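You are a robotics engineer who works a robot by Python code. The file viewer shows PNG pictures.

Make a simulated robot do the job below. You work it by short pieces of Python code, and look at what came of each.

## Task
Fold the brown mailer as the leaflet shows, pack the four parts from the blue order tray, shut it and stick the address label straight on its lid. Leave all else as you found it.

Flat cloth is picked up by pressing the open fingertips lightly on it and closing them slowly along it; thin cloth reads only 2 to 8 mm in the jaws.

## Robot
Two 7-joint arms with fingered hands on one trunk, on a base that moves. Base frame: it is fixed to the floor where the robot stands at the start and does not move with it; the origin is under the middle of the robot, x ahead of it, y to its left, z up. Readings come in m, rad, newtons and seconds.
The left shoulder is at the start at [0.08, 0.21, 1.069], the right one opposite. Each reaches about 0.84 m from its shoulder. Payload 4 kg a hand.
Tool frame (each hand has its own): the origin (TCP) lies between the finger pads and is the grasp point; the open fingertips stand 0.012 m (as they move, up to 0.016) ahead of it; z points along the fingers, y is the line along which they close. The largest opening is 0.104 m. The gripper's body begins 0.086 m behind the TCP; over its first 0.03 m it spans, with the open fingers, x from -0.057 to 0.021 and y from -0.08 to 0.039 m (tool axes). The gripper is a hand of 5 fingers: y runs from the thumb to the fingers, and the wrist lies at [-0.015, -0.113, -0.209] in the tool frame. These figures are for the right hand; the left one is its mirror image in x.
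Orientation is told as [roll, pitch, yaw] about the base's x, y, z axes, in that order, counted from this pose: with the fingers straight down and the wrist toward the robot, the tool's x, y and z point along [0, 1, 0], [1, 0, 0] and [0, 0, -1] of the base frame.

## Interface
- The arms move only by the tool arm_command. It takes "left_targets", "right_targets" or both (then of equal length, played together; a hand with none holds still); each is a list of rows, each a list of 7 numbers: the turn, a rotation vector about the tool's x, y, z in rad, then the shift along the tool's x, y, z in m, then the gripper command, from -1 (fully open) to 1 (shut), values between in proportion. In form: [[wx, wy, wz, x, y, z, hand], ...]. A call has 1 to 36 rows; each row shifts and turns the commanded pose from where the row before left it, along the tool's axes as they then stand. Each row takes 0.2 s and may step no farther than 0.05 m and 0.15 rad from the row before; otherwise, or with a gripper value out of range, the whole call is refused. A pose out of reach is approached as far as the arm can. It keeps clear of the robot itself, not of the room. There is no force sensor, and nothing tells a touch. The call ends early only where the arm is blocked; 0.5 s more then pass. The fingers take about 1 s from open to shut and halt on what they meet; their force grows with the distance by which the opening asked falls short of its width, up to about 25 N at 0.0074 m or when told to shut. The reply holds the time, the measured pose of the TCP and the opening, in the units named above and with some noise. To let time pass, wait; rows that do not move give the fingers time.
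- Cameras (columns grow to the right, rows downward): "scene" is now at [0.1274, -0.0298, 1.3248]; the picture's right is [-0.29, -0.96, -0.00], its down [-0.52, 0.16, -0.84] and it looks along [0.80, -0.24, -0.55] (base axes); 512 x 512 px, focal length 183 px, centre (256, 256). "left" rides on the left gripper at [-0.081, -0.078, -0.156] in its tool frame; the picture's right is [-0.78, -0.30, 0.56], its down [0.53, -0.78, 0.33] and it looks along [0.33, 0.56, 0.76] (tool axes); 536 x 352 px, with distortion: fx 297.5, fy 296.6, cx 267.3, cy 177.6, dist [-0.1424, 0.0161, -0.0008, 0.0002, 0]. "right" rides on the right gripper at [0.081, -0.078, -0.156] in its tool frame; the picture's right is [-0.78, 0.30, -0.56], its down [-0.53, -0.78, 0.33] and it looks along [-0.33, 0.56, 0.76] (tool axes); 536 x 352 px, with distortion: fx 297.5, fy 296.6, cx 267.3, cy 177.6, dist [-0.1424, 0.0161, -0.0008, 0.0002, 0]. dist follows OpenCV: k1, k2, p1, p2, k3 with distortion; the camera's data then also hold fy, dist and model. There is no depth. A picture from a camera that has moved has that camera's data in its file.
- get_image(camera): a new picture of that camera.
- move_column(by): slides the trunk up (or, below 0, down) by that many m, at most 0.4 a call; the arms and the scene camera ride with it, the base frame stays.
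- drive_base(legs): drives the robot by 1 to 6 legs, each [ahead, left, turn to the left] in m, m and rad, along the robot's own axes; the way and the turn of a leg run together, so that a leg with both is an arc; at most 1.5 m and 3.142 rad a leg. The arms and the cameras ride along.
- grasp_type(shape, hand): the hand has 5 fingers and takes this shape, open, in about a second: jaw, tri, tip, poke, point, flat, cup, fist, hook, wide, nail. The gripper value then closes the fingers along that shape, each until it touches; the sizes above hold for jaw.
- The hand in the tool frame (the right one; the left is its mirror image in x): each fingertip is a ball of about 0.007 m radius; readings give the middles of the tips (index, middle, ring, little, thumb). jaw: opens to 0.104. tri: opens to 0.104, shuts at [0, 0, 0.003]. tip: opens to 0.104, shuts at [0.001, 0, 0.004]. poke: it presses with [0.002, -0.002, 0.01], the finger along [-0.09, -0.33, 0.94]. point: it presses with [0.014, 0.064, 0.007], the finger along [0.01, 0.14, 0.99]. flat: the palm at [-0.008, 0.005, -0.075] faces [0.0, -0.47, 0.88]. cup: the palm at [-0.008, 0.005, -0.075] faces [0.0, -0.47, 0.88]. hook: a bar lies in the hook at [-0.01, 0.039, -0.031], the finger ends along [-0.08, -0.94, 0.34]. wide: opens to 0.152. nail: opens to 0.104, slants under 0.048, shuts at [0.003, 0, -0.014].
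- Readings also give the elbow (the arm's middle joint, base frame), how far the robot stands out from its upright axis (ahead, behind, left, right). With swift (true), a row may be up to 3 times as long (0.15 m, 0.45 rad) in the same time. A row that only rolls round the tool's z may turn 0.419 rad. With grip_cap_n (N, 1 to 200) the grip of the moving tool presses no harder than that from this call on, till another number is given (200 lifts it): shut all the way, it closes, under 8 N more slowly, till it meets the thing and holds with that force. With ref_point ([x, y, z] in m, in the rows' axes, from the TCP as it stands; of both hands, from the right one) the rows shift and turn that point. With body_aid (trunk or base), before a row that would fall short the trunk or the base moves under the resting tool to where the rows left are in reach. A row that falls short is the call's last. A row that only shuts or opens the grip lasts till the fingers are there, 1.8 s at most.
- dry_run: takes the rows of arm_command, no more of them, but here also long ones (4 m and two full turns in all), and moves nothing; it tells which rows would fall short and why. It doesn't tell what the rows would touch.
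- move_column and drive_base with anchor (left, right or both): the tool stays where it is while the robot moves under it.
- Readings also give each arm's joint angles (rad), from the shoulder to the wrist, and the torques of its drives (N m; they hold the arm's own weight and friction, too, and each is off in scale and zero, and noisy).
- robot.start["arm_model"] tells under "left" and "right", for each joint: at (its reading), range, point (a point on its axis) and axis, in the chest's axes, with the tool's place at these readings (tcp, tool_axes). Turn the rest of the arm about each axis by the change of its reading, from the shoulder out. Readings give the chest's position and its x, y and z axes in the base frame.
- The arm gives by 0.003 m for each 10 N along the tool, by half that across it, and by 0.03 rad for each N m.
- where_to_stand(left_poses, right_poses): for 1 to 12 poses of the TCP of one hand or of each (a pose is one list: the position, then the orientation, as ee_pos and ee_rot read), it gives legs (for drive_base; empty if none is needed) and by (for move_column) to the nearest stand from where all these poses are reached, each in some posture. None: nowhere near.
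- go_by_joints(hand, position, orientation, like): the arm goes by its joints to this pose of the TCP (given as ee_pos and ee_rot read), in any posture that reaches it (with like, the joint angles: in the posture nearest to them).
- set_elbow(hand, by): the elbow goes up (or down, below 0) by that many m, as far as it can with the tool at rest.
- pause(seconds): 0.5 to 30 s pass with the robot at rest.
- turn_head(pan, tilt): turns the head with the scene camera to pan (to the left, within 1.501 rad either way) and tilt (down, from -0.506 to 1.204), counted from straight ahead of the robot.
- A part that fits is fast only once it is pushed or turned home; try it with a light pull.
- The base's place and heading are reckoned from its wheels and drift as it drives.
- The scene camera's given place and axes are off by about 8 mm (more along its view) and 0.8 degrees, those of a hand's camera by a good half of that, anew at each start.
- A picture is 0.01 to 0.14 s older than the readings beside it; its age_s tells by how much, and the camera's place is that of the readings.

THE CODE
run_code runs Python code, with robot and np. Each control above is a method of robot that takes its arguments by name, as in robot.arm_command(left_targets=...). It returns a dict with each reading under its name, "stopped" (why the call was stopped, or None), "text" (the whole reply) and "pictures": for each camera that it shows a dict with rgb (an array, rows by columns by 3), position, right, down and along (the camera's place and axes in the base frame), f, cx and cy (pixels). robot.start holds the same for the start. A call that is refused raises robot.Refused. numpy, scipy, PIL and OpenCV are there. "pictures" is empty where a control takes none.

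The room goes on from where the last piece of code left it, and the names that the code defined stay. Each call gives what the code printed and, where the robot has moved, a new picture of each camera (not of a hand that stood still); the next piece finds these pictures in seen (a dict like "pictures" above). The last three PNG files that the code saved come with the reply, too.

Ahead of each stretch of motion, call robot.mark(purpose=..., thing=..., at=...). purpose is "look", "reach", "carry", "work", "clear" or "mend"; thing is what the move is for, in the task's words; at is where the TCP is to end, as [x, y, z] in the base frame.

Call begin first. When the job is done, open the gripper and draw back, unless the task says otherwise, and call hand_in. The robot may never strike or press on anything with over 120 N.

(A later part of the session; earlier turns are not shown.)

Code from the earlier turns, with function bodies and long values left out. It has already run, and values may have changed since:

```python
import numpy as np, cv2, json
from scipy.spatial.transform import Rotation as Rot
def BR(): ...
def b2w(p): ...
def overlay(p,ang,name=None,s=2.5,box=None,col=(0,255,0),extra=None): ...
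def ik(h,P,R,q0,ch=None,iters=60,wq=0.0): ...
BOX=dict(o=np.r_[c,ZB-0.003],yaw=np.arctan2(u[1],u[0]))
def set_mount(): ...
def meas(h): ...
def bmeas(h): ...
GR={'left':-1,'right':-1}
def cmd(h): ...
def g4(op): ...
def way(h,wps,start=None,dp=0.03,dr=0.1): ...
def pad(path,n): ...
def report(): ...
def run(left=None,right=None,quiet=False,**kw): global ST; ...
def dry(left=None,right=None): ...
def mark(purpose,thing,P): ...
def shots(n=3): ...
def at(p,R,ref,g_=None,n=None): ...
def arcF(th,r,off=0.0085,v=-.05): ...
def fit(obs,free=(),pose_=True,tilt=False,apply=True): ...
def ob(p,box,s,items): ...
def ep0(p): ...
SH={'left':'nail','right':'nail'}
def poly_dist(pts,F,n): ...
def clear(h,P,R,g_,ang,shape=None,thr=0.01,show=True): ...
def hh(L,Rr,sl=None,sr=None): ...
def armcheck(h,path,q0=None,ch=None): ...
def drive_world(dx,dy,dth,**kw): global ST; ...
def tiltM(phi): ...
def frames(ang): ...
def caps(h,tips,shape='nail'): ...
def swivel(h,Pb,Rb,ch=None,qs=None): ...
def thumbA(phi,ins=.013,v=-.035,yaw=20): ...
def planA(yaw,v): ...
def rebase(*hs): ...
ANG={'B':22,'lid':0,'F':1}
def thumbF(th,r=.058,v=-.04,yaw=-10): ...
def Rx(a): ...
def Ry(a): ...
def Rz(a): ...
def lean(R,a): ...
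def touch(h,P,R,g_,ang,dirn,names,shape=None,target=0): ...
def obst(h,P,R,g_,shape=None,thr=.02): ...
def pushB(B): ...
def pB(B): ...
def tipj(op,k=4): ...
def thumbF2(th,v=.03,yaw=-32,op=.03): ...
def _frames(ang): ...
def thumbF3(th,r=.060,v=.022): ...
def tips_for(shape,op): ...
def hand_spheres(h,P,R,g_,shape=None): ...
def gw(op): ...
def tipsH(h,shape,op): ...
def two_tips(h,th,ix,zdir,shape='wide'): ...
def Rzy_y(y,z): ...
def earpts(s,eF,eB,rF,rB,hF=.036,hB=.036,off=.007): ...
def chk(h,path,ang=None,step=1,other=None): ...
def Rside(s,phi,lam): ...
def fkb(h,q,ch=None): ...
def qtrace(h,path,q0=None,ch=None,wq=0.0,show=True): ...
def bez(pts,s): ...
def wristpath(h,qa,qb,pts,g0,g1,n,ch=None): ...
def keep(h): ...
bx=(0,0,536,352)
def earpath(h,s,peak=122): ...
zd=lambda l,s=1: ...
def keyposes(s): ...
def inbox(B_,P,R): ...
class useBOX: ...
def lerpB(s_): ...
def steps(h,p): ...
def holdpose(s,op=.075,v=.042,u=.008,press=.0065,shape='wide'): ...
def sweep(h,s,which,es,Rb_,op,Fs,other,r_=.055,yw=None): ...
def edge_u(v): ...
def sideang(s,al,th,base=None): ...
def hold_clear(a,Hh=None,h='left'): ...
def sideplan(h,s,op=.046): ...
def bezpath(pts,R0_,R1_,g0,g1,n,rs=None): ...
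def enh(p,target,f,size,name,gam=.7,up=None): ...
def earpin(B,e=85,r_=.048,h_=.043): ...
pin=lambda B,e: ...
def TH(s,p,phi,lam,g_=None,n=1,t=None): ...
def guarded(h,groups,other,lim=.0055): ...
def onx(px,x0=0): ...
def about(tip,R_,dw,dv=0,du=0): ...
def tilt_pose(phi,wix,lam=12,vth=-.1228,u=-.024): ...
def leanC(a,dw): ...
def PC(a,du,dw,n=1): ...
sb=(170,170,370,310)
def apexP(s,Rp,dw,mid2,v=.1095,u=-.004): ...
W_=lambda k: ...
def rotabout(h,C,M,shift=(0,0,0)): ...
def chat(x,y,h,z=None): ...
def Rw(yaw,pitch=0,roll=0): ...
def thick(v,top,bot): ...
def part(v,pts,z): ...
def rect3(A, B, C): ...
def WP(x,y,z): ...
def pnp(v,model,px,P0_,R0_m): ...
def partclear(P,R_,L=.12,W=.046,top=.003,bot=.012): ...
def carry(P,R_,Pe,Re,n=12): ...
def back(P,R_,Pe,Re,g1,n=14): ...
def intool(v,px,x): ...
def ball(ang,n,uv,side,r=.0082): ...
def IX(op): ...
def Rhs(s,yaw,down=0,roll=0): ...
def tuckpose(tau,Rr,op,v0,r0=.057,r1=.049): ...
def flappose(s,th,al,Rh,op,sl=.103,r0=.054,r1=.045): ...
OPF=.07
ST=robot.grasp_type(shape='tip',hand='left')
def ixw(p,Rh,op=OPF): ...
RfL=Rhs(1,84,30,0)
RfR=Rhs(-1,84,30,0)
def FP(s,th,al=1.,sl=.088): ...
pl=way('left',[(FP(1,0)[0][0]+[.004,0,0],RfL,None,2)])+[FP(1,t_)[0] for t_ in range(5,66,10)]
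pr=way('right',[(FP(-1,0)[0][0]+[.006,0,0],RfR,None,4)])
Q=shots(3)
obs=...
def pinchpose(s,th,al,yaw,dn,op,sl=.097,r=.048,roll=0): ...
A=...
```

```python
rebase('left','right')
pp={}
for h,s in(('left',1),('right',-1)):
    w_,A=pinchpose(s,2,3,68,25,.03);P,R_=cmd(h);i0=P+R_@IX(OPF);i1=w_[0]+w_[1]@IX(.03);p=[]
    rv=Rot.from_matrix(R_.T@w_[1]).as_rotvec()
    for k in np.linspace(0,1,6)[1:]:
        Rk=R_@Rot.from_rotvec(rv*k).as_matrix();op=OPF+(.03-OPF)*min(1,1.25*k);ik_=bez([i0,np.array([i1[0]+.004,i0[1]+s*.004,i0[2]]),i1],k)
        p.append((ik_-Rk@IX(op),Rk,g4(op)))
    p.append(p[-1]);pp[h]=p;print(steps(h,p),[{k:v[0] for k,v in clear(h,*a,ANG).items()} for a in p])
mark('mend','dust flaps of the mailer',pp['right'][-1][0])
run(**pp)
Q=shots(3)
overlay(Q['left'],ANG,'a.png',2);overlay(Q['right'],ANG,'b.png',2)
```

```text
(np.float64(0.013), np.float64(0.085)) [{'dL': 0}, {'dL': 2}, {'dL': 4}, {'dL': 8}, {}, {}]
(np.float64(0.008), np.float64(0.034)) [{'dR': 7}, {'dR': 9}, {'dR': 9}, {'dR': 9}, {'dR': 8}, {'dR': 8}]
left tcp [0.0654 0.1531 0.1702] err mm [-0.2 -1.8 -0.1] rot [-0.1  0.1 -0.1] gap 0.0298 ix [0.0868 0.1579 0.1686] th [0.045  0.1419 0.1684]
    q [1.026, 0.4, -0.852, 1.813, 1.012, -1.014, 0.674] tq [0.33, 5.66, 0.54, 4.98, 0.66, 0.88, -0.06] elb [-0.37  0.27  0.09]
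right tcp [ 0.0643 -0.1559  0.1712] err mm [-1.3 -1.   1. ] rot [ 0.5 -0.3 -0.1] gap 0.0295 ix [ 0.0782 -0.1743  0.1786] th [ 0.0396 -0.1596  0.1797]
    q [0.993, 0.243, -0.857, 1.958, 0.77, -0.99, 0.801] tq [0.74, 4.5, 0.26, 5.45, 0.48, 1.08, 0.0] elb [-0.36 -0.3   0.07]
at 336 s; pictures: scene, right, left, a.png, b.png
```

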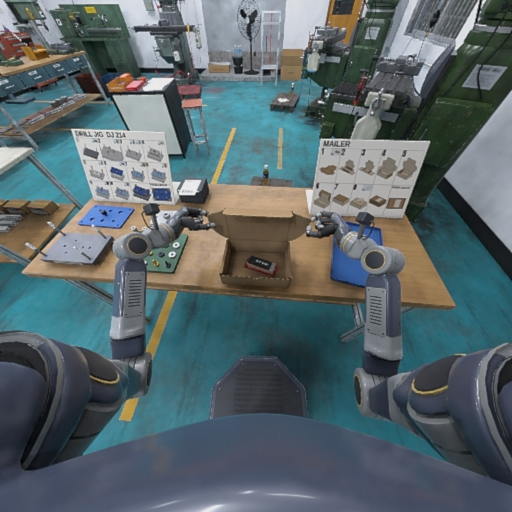

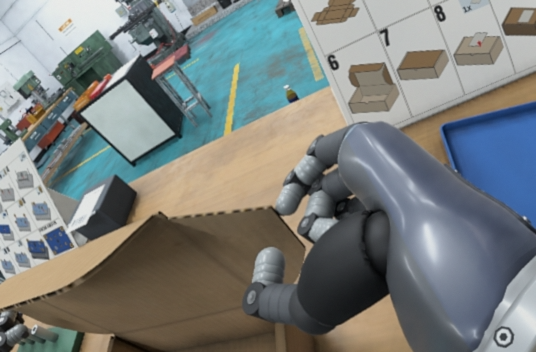

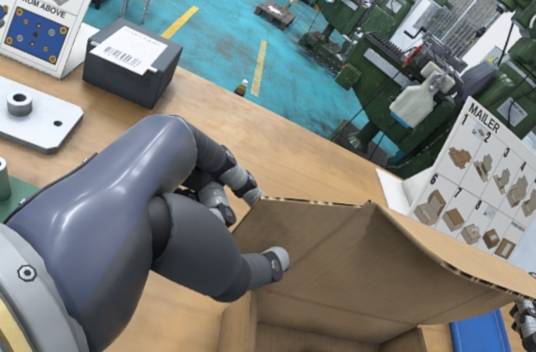

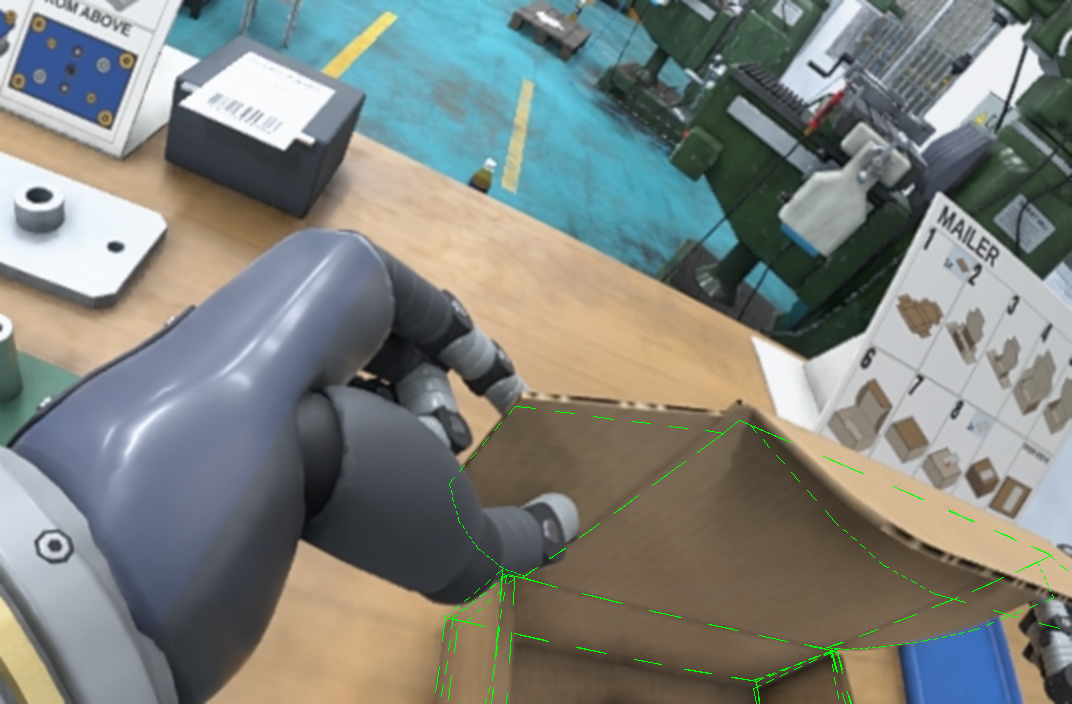

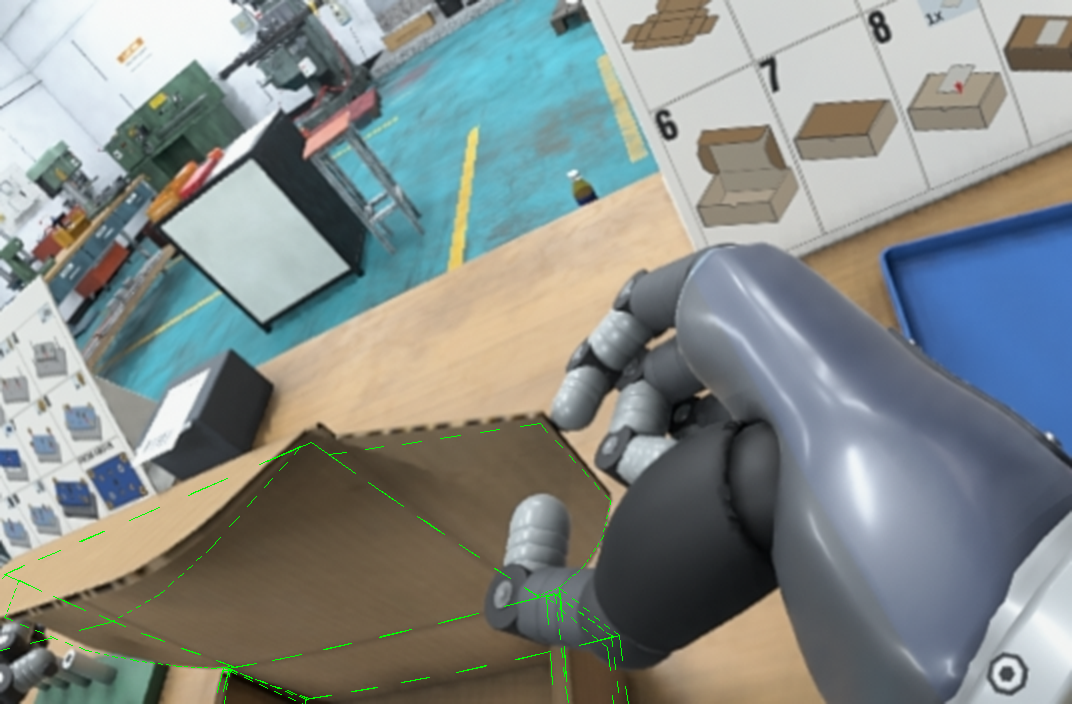

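```python
ST=robot.grasp_type(shape='tip',hand='right');SH['right']='tip';GR['right']=-1
ANG.update(lid=-1.5,dL=1,dR=0)
pp={h:way(h,[(*pinchpose(s,1,-.5,68,25,.03)[0][:2],g4(.028),3),(*pinchpose(s,1,-.5,68,25,.03)[0][:2],g4(.028),3)]) for h,s in(('left',1),('right',-1))}
run(**pp)
Q=shots(3)
obs=ob(Q['left'],bx,2,[]);overlay(Q['left'],ANG,'a.png',2);overlay(Q['right'],ANG,'b.png',2)
```

```text
left tcp [0.0724 0.1541 0.1712] err mm [ 0.  -0.8  0.7] rot [-0.   0.  -0.1] gap 0.0265 ix [0.0935 0.1584 0.1689] th [0.0533 0.1427 0.1697]
    q [1.005, 0.421, -0.846, 1.791, 1.014, -0.998, 0.682] tq [0.06, 5.3, 0.28, 5.09, 0.58, 0.95, -0.08] elb [-0.37  0.27  0.09]
right tcp [ 0.0713 -0.1559  0.1708] err mm [-1.1 -1.   0.3] rot [ 0.4 -0.2 -0. ] gap 0.0301 ix [ 0.0892 -0.1596  0.1694] th [ 0.0529 -0.1466  0.1695]
    q [0.977, 0.271, -0.853, 1.936, 0.773, -0.976, 0.815] tq [0.21, 5.15, 0.67, 5.57, 0.43, 1.09, -0.04] elb [-0.36 -0.31  0.08]
at 339 s; pictures: scene, right, left, a.png, b.png
```

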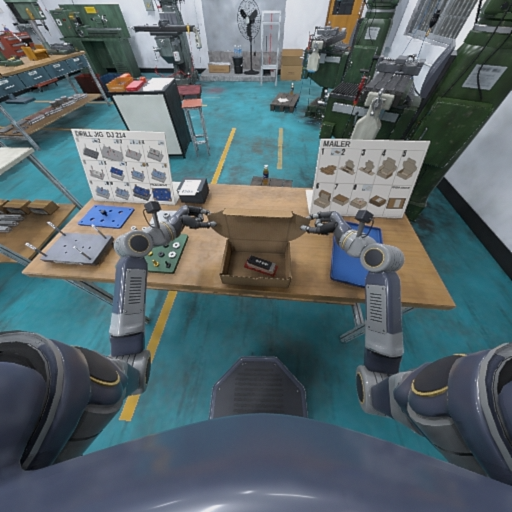

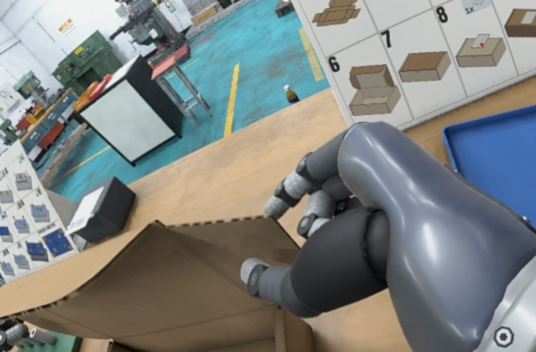

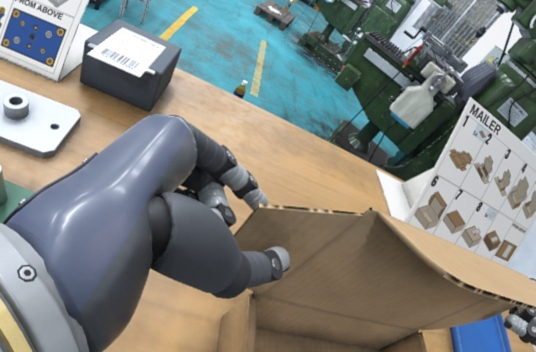

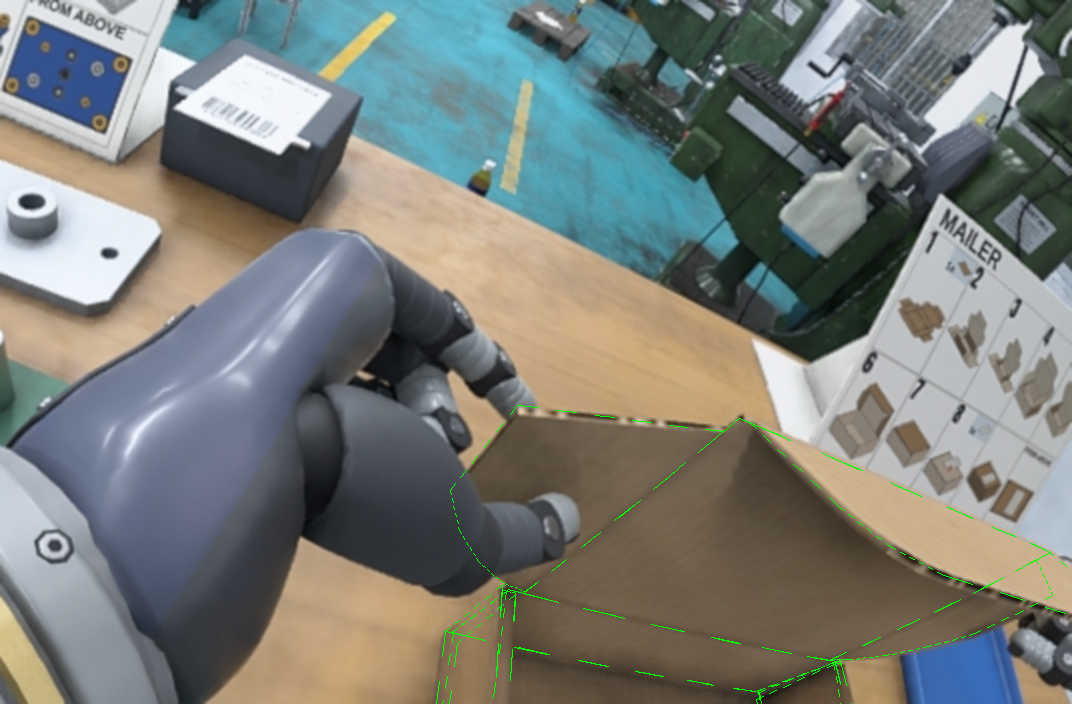

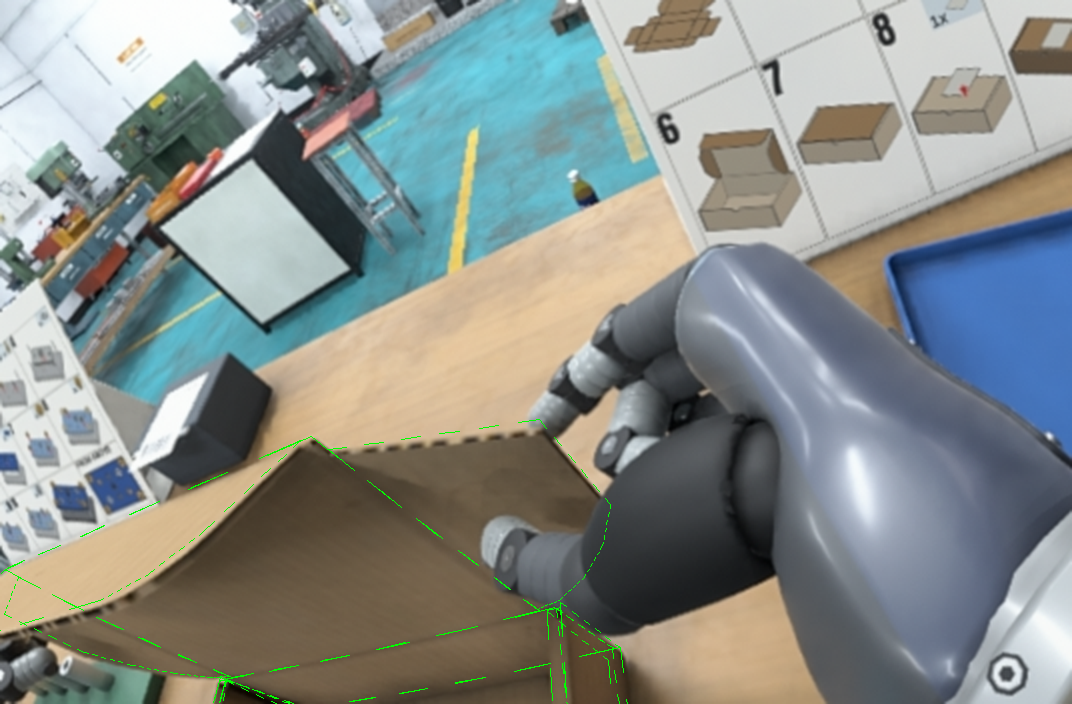

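```python
def YW(th): return float(np.interp(th,[2,15,35,65,95],[68,56,46,33,21]))
def PP_(s,th,al,dn=25):
    w_=pinchpose(s,th,al,YW(th),dn,0,sl=.097,r=.047)[0];return (w_[0],w_[1],1.)
mark('work','dust flaps of the mailer',PP_(-1,95,3)[0])
run(left=[(*cmd('left'),1.)],right=[(*cmd('right'),1.)],grip_cap_n=200)
TH_=[(6,0),(12,1),(20,1),(30,1),(40,1),(50,1)]
pp={h:[PP_(s,*a) for a in TH_] for h,s in(('left',1),('right',-1))};print(steps('left',pp['left']))
run(**pp)
Q=shots(3);A=dict(ANG);A.update(dL=50,dR=50,lid=0)
overlay(Q['left'],A,'a.png',2);overlay(Q['right'],A,'b.png',2);overlay(Q['scene'],A,'c.png',5,sb)
```

```text
left tcp [0.0712 0.1535 0.1691] err mm [-1.2 -1.4 -1.3] rot [-0.1  0.1 -0.3] gap 0.0001 ix [0.0771 0.1516 0.1695] th [0.0647 0.1485 0.1681]
    q [1.005, 0.421, -0.848, 1.791, 1.014, -0.998, 0.682] tq [0.92, 6.58, 1.45, 4.6, 0.4, 1.21, -0.01] elb [-0.37  0.27  0.09]
right tcp [ 0.0706 -0.1539  0.1722] err mm [-1.7  1.   1.8] rot [ 0.4 -0.1  0.1] gap 0.0 ix [ 0.0776 -0.153   0.1712] th [ 0.0658 -0.1496  0.1716]
    q [0.976, 0.271, -0.855, 1.936, 0.773, -0.976, 0.815] tq [1.01, 5.44, 1.59, 5.78, 0.16, 1.34, 0.05] elb [-0.36 -0.31  0.08]
(np.float64(0.008), np.float64(0.097))
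left tcp [0.0333 0.1395 0.1701] err mm [-0.3  3.1  0.3] rot [-0.1  0.4  0.3] gap 0.0001 ix [0.0404 0.1413 0.1704] th [0.0311 0.1348 0.17  ]
    q [0.895, -0.049, -0.922, 2.159, -0.003, -0.906, 1.262] tq [-2.57, 1.68, -3.36, 6.27, 1.16, 1.38, -0.12] elb [-0.43  0.16  0.07]
right tcp [ 0.0328 -0.1414  0.17  ] err mm [-0.8 -5.1  0.2] rot [ 0.2 -0.2 -0.5] gap 0.0 ix [ 0.0392 -0.144   0.169 ] th [ 0.0309 -0.1362  0.1697]
    q [0.812, -0.138, -1.031, 2.189, -0.384, -0.904, 1.525] tq [-2.54, 0.45, -3.39, 5.94, 0.51, 1.52, 0.03] elb [-0.43 -0.22  0.07]
at 343 s; pictures: scene, right, left, a.png, b.png, c.png
```

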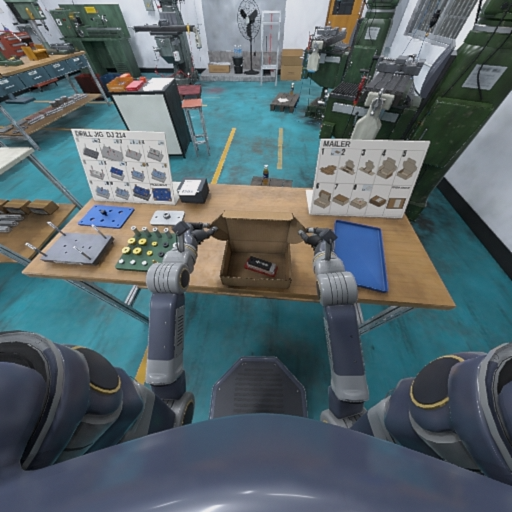

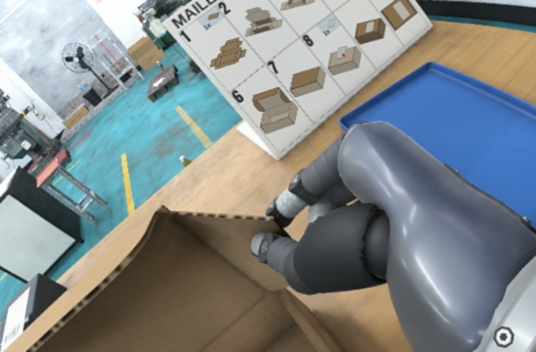

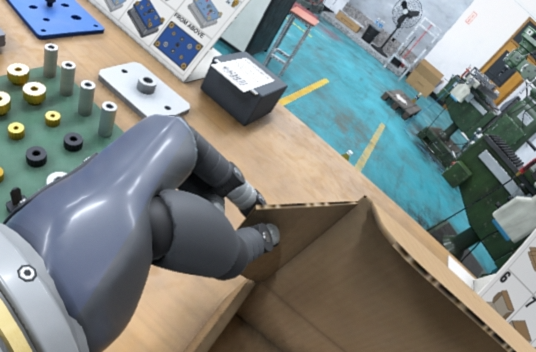

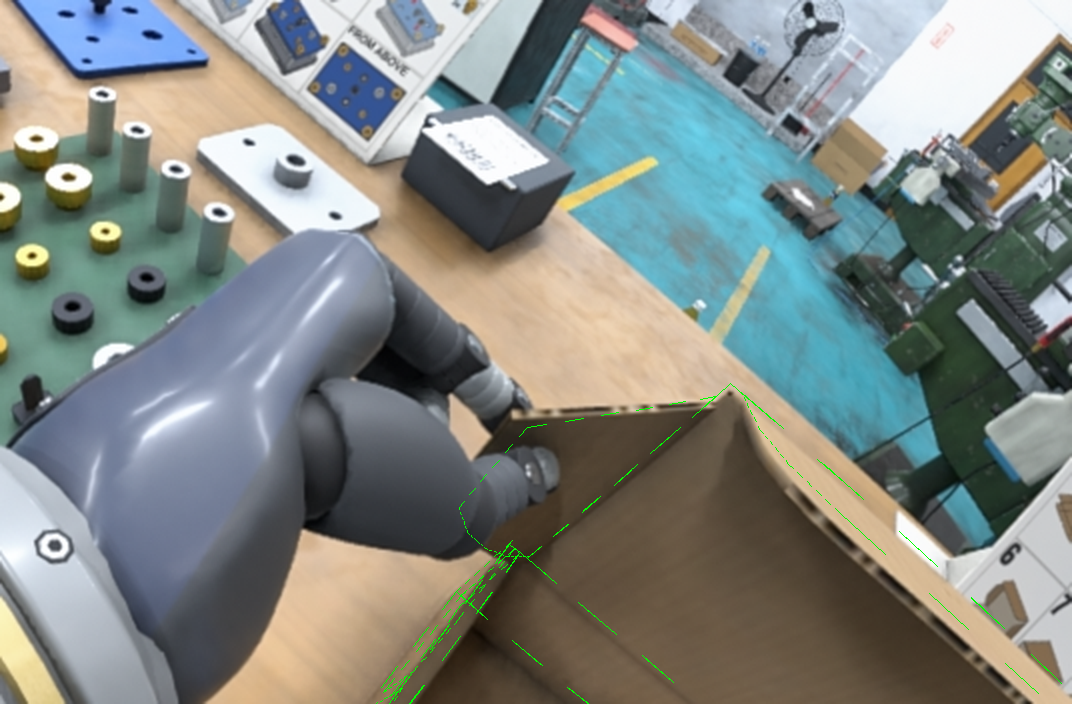

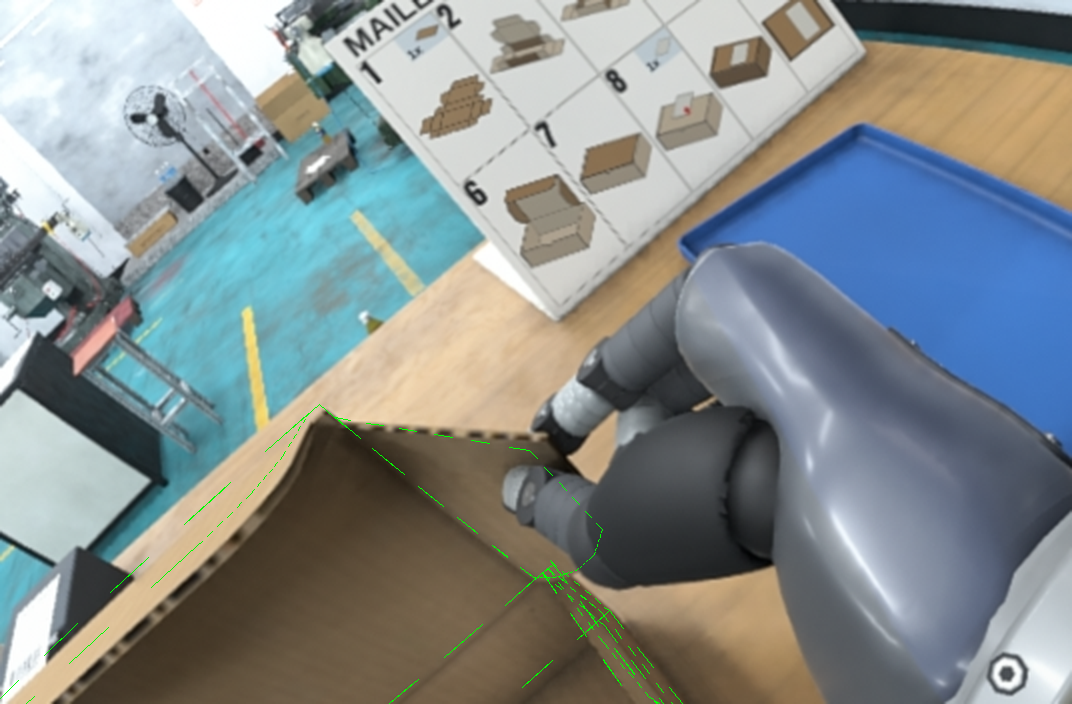

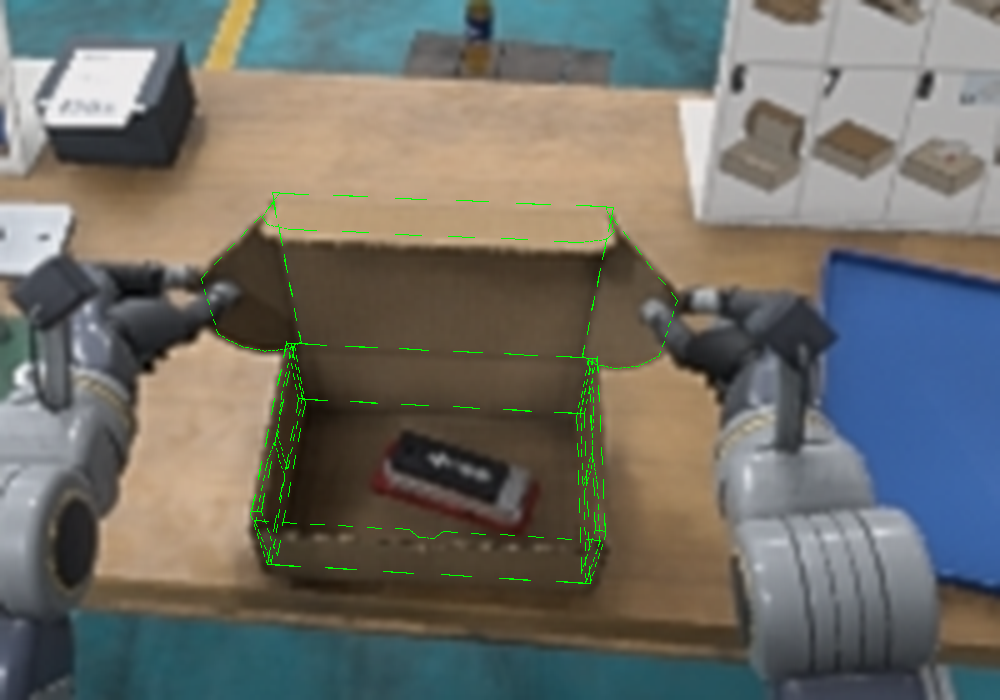

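```python
ANG.update(dL=42,dR=42,lid=1)
obs=ob(Q['left'],bx,2,[((513,413),'dL',(.263,.167),0),((732,391),'lid',(.2906,.1044),0),((473,625),'IL',(.0685,.263),-.0013),((870,562),'tuck',((.355,.05),(.355,-.05)),0),((1000,668),'tuck',((.355,.05),(.355,-.05)),0)])
obs+=ob(Q['right'],bx,2,[((545,437),'dR',(.263,-.167),0),((320,416),'lid',(.2906,-.1044),0),((592,648),'IR',(.0685,-.263),-.0013),((180,582),'tuck',((.355,.05),(.355,-.05)),0),((75,682),'tuck',((.355,.05),(.355,-.05)),0)])
obs+=ob(Q['scene'],sb,5,[((251,530),'F',(-.146,.112),0),((606,550),'F',(-.146,-.112),0),((590,592),'base',(-.0746,-.1165),0),((266,574),'base',(-.0746,.1165),0)])
fit(obs,('B','lid','tuck','dL','dR'),apply=True);print(BOX,edge_u(.115),edge_u(-.115))
def oncard(h,n):
    P,R_=bmeas(h);t=np.array(ST[h+'_fingertips']);Mi=np.linalg.inv(frames(ANG)[n]);return [np.round((Mi@np.r_[P+R_@t[k],1])[:3]-[.1453,np.sign(P[1])*.1044,.0015],4) for k in(0,4)]
print(oncard('left','dL'),oncard('right','dR'));report()
overlay(Q['left'],ANG,'a.png',2);overlay(Q['right'],ANG,'b.png',2)
```

```text
shift mm (box) [-5.7  0.5  0. ] dyaw -0.3 tilt [ 0. -0.] {'B': np.float64(90.9), 'lid': np.float64(0.0), 'tuck': np.float64(65.5), 'dL': np.float64(43.0), 'dR': np.float64(42.2)} res [-0.   0.  -2.2 -0.4 -8.  -5.6  1.3 -2.3 -0.  -0.   1.2 -1.   8.6 -6.2
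 -0.4  1.1  0.2 -0.5 -1.3 -0.1  0.2 -0.  -0.5 -0.7]
{'o': array([ 0.66251777, -0.27259648,  0.84990399]), 'yaw': np.float64(-0.02611666404766792)} -0.08795372195651445 -0.09068281408138315
[array([ 0.0987,  0.0448, -0.0056]), array([0.0984, 0.0464, 0.0056])] [array([ 0.0972, -0.0472, -0.0074]), array([ 0.0981, -0.047 ,  0.004 ])]
left tcp [0.0383 0.1391 0.1701] err mm [-0.3  3.1  0.3] rot [-0.1  0.4  0.3] gap 0.0001 ix [0.0454 0.141  0.1704] th [0.0361 0.1345 0.17  ]
    q [0.895, -0.049, -0.922, 2.159, -0.003, -0.906, 1.262] tq [-2.57, 1.68, -3.36, 6.27, 1.16, 1.38, -0.12] elb [-0.43  0.16  0.07]
right tcp [ 0.0392 -0.1417  0.17  ] err mm [-0.8 -5.1  0.2] rot [ 0.2 -0.2 -0.5] gap 0.0 ix [ 0.0457 -0.1443  0.169 ] th [ 0.0373 -0.1366  0.1697]
    q [0.812, -0.138, -1.031, 2.189, -0.384, -0.904, 1.525] tq [-2.54, 0.45, -3.39, 5.94, 0.51, 1.52, 0.03] elb [-0.43 -0.22  0.07]
at 343 s; pictures: a.png, b.png
```

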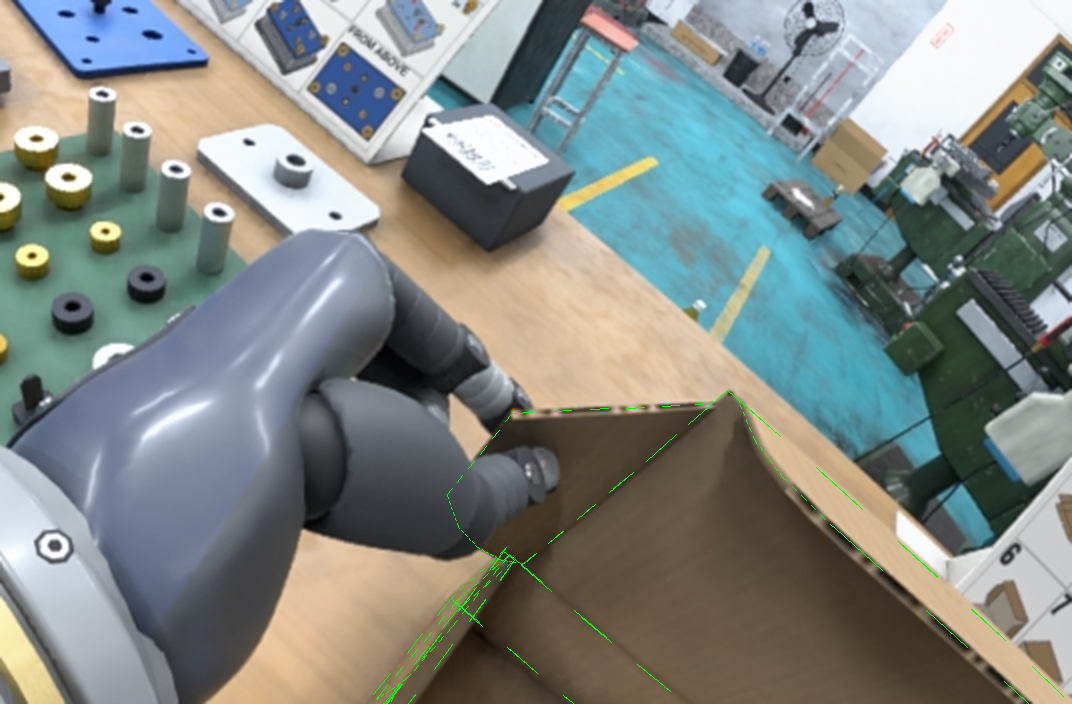

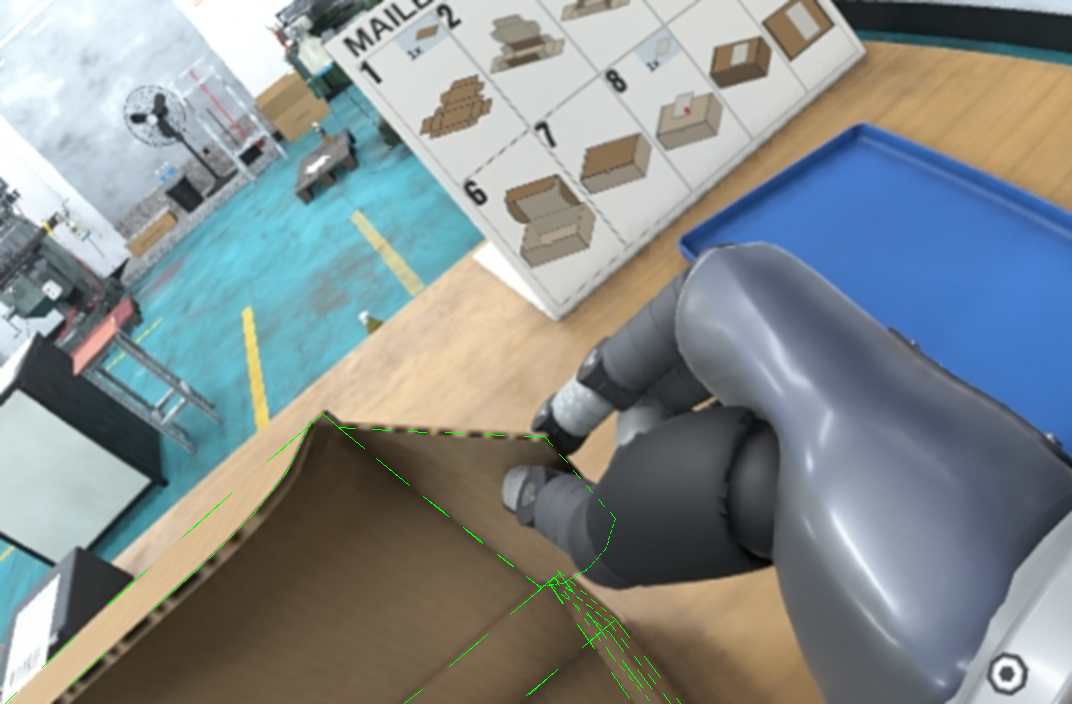

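```python
TH_=[(60,1),(70,1),(80,1.5),(90,2),(99,3)]
pp={h:[PP_(s,*a) for a in TH_] for h,s in(('left',1),('right',-1))}
for h in pp: pp[h]=[(P+[.005,0,.001],R_,g_) for P,R_,g_ in pp[h]]
print(steps('left',pp['left']),hh(pp['left'][-1],pp['right'][-1]));dry(**pp)
run(**pp)
Q=shots(3);A=dict(ANG);A.update(dL=94,dR=94,lid=2)
overlay(Q['left'],A,'a.png',2);overlay(Q['right'],A,'b.png',2);overlay(Q['scene'],A,'c.png',5,sb)
```

```text
(np.float64(0.009), np.float64(0.073)) 33
every row is in reach
left 
left tcp [0.0248 0.1025 0.1711] err mm [0.3 4.5 2.2] rot [0.1 0.1 0.8] gap 0.0001 ix [0.0313 0.106  0.1707] th [0.0255 0.095  0.1715]
    q [0.777, 0.089, -1.375, 2.115, -0.817, -1.278, 2.091] tq [-3.48, 1.97, -2.7, 5.82, 0.27, 2.21, -0.01] elb [-0.4   0.2   0.07]
right tcp [ 0.024  -0.1028  0.1701] err mm [-0.5 -4.7  1.2] rot [ 0.4 -0.5 -0.9] gap 0.0 ix [ 0.0293 -0.1073  0.1691] th [ 0.0252 -0.0949  0.1713]
    q [0.382, 0.291, -1.281, 2.028, -0.894, -1.632, 2.347] tq [-4.09, 4.07, -2.08, 5.16, 0.23, 1.92, -0.06] elb [-0.31 -0.29  0.08]
at 344 s; pictures: scene, right, left, a.png, b.png, c.png
```

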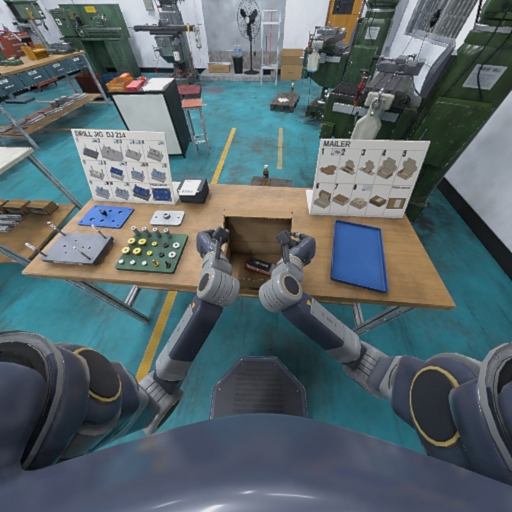

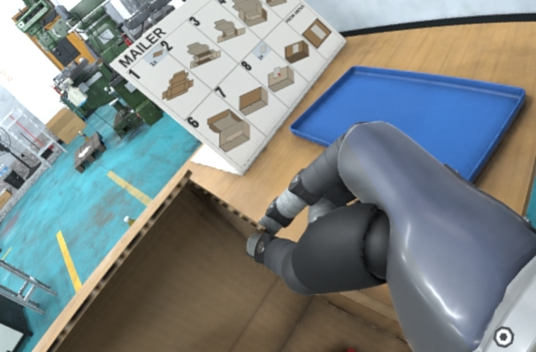

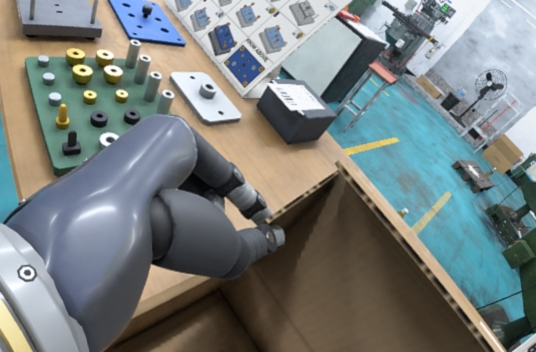

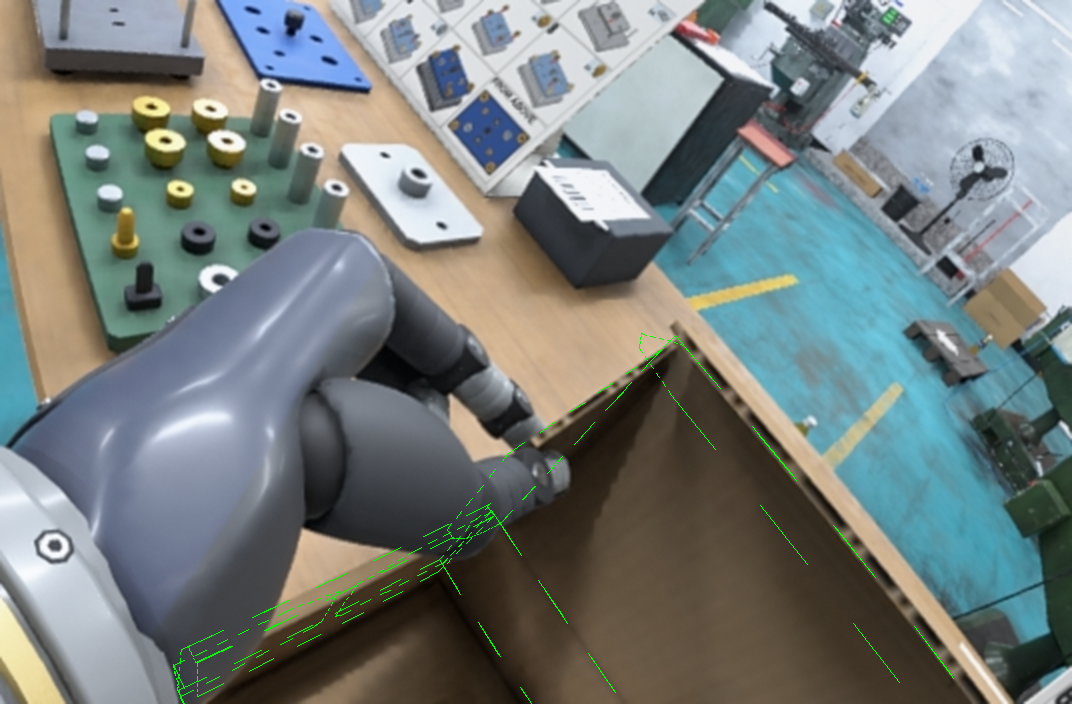

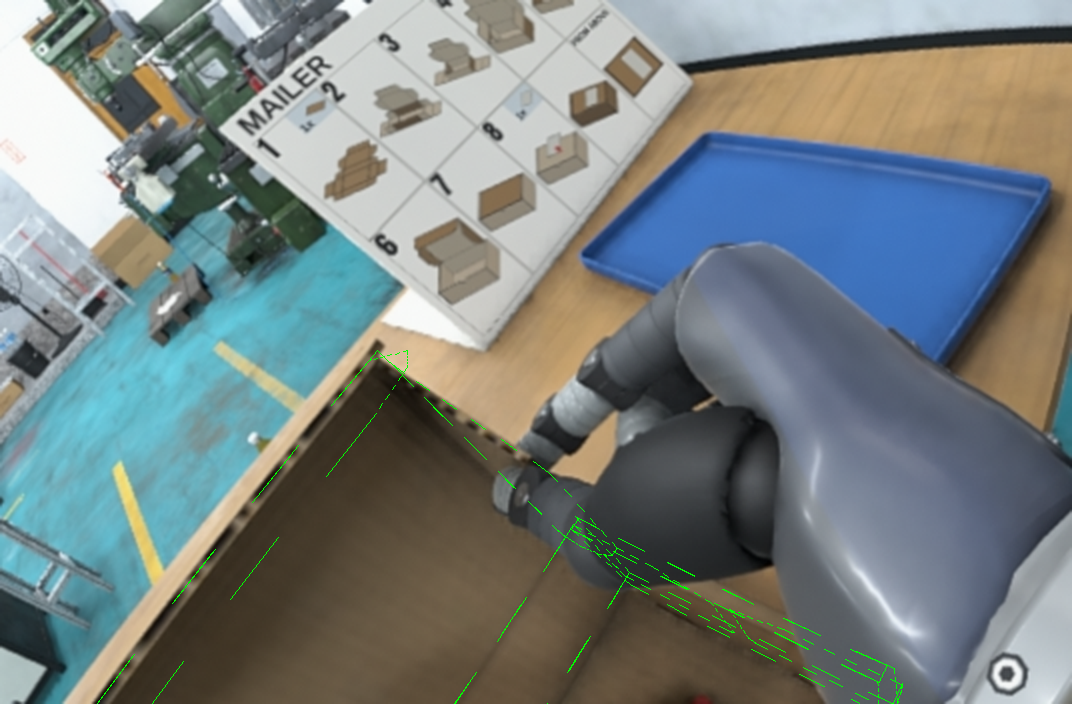

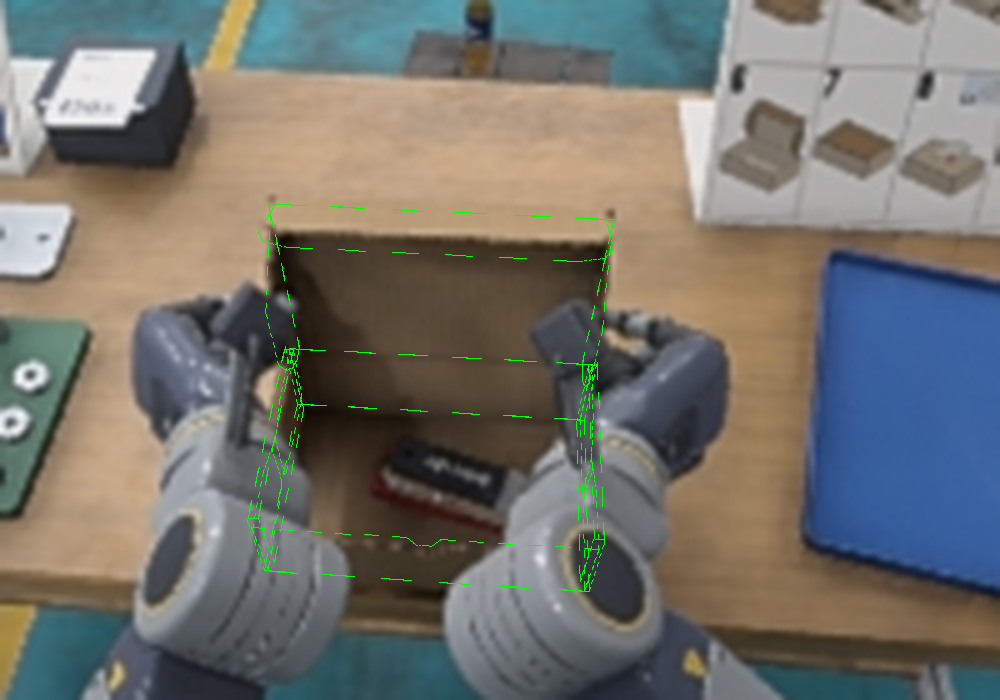

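```python
ANG.update(dL=94,dR=94,lid=-.5)
def LP(s,al,dn=25,th=99.):
    w_=pinchpose(s,th,al,21,dn,0,sl=.098,r=.046)[0];return (w_[0]+[.002+.011*min(al,40)/40,0,.0],w_[1],1.)
full={h:[LP(s,a_) for a_ in(6,12,18,24,30,36,42,47)] for h,s in(('left',1),('right',-1))}
print(steps('left',full['left']));dry(**full)
mark('work','lid of the mailer',full['right'][-1][0])
run(**{h:p[:4] for h,p in full.items()})
Q=shots(3);A=dict(ANG);A.update(lid=22)
overlay(Q['left'],A,'a.png',2);overlay(Q['right'],A,'b.png',2);overlay(Q['scene'],A,'c.png',5,sb)
```

```text
(np.float64(0.011), np.float64(0.0))
every row is in reach
left 
left tcp [-0.0054  0.1024  0.1515] err mm [-3.5  4.2  7. ] rot [ 0.  -0.7  0.6] gap 0.0001 ix [0.0012 0.1058 0.1513] th [-0.0048  0.0934  0.1523]
    q [0.731, -0.368, -1.119, 2.145, -0.997, -0.871, 1.925] tq [-1.82, -1.16, -4.1, 1.96, 0.83, 0.78, -0.3] elb [-0.5   0.1   0.09]
right tcp [-0.0052 -0.104   0.1507] err mm [-3.4 -5.8  6.2] rot [ 0.1 -1.1 -1. ] gap 0.0 ix [ 0.0005 -0.1072  0.1509] th [-0.0041 -0.096   0.1517]
    q [0.429, -0.016, -1.25, 2.042, -1.127, -1.415, 2.313] tq [-3.38, 0.43, -3.66, 2.39, 1.13, 1.11, -0.21] elb [-0.4  -0.26  0.07]
at 346 s; pictures: scene, right, left, a.png, b.png, c.png
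```

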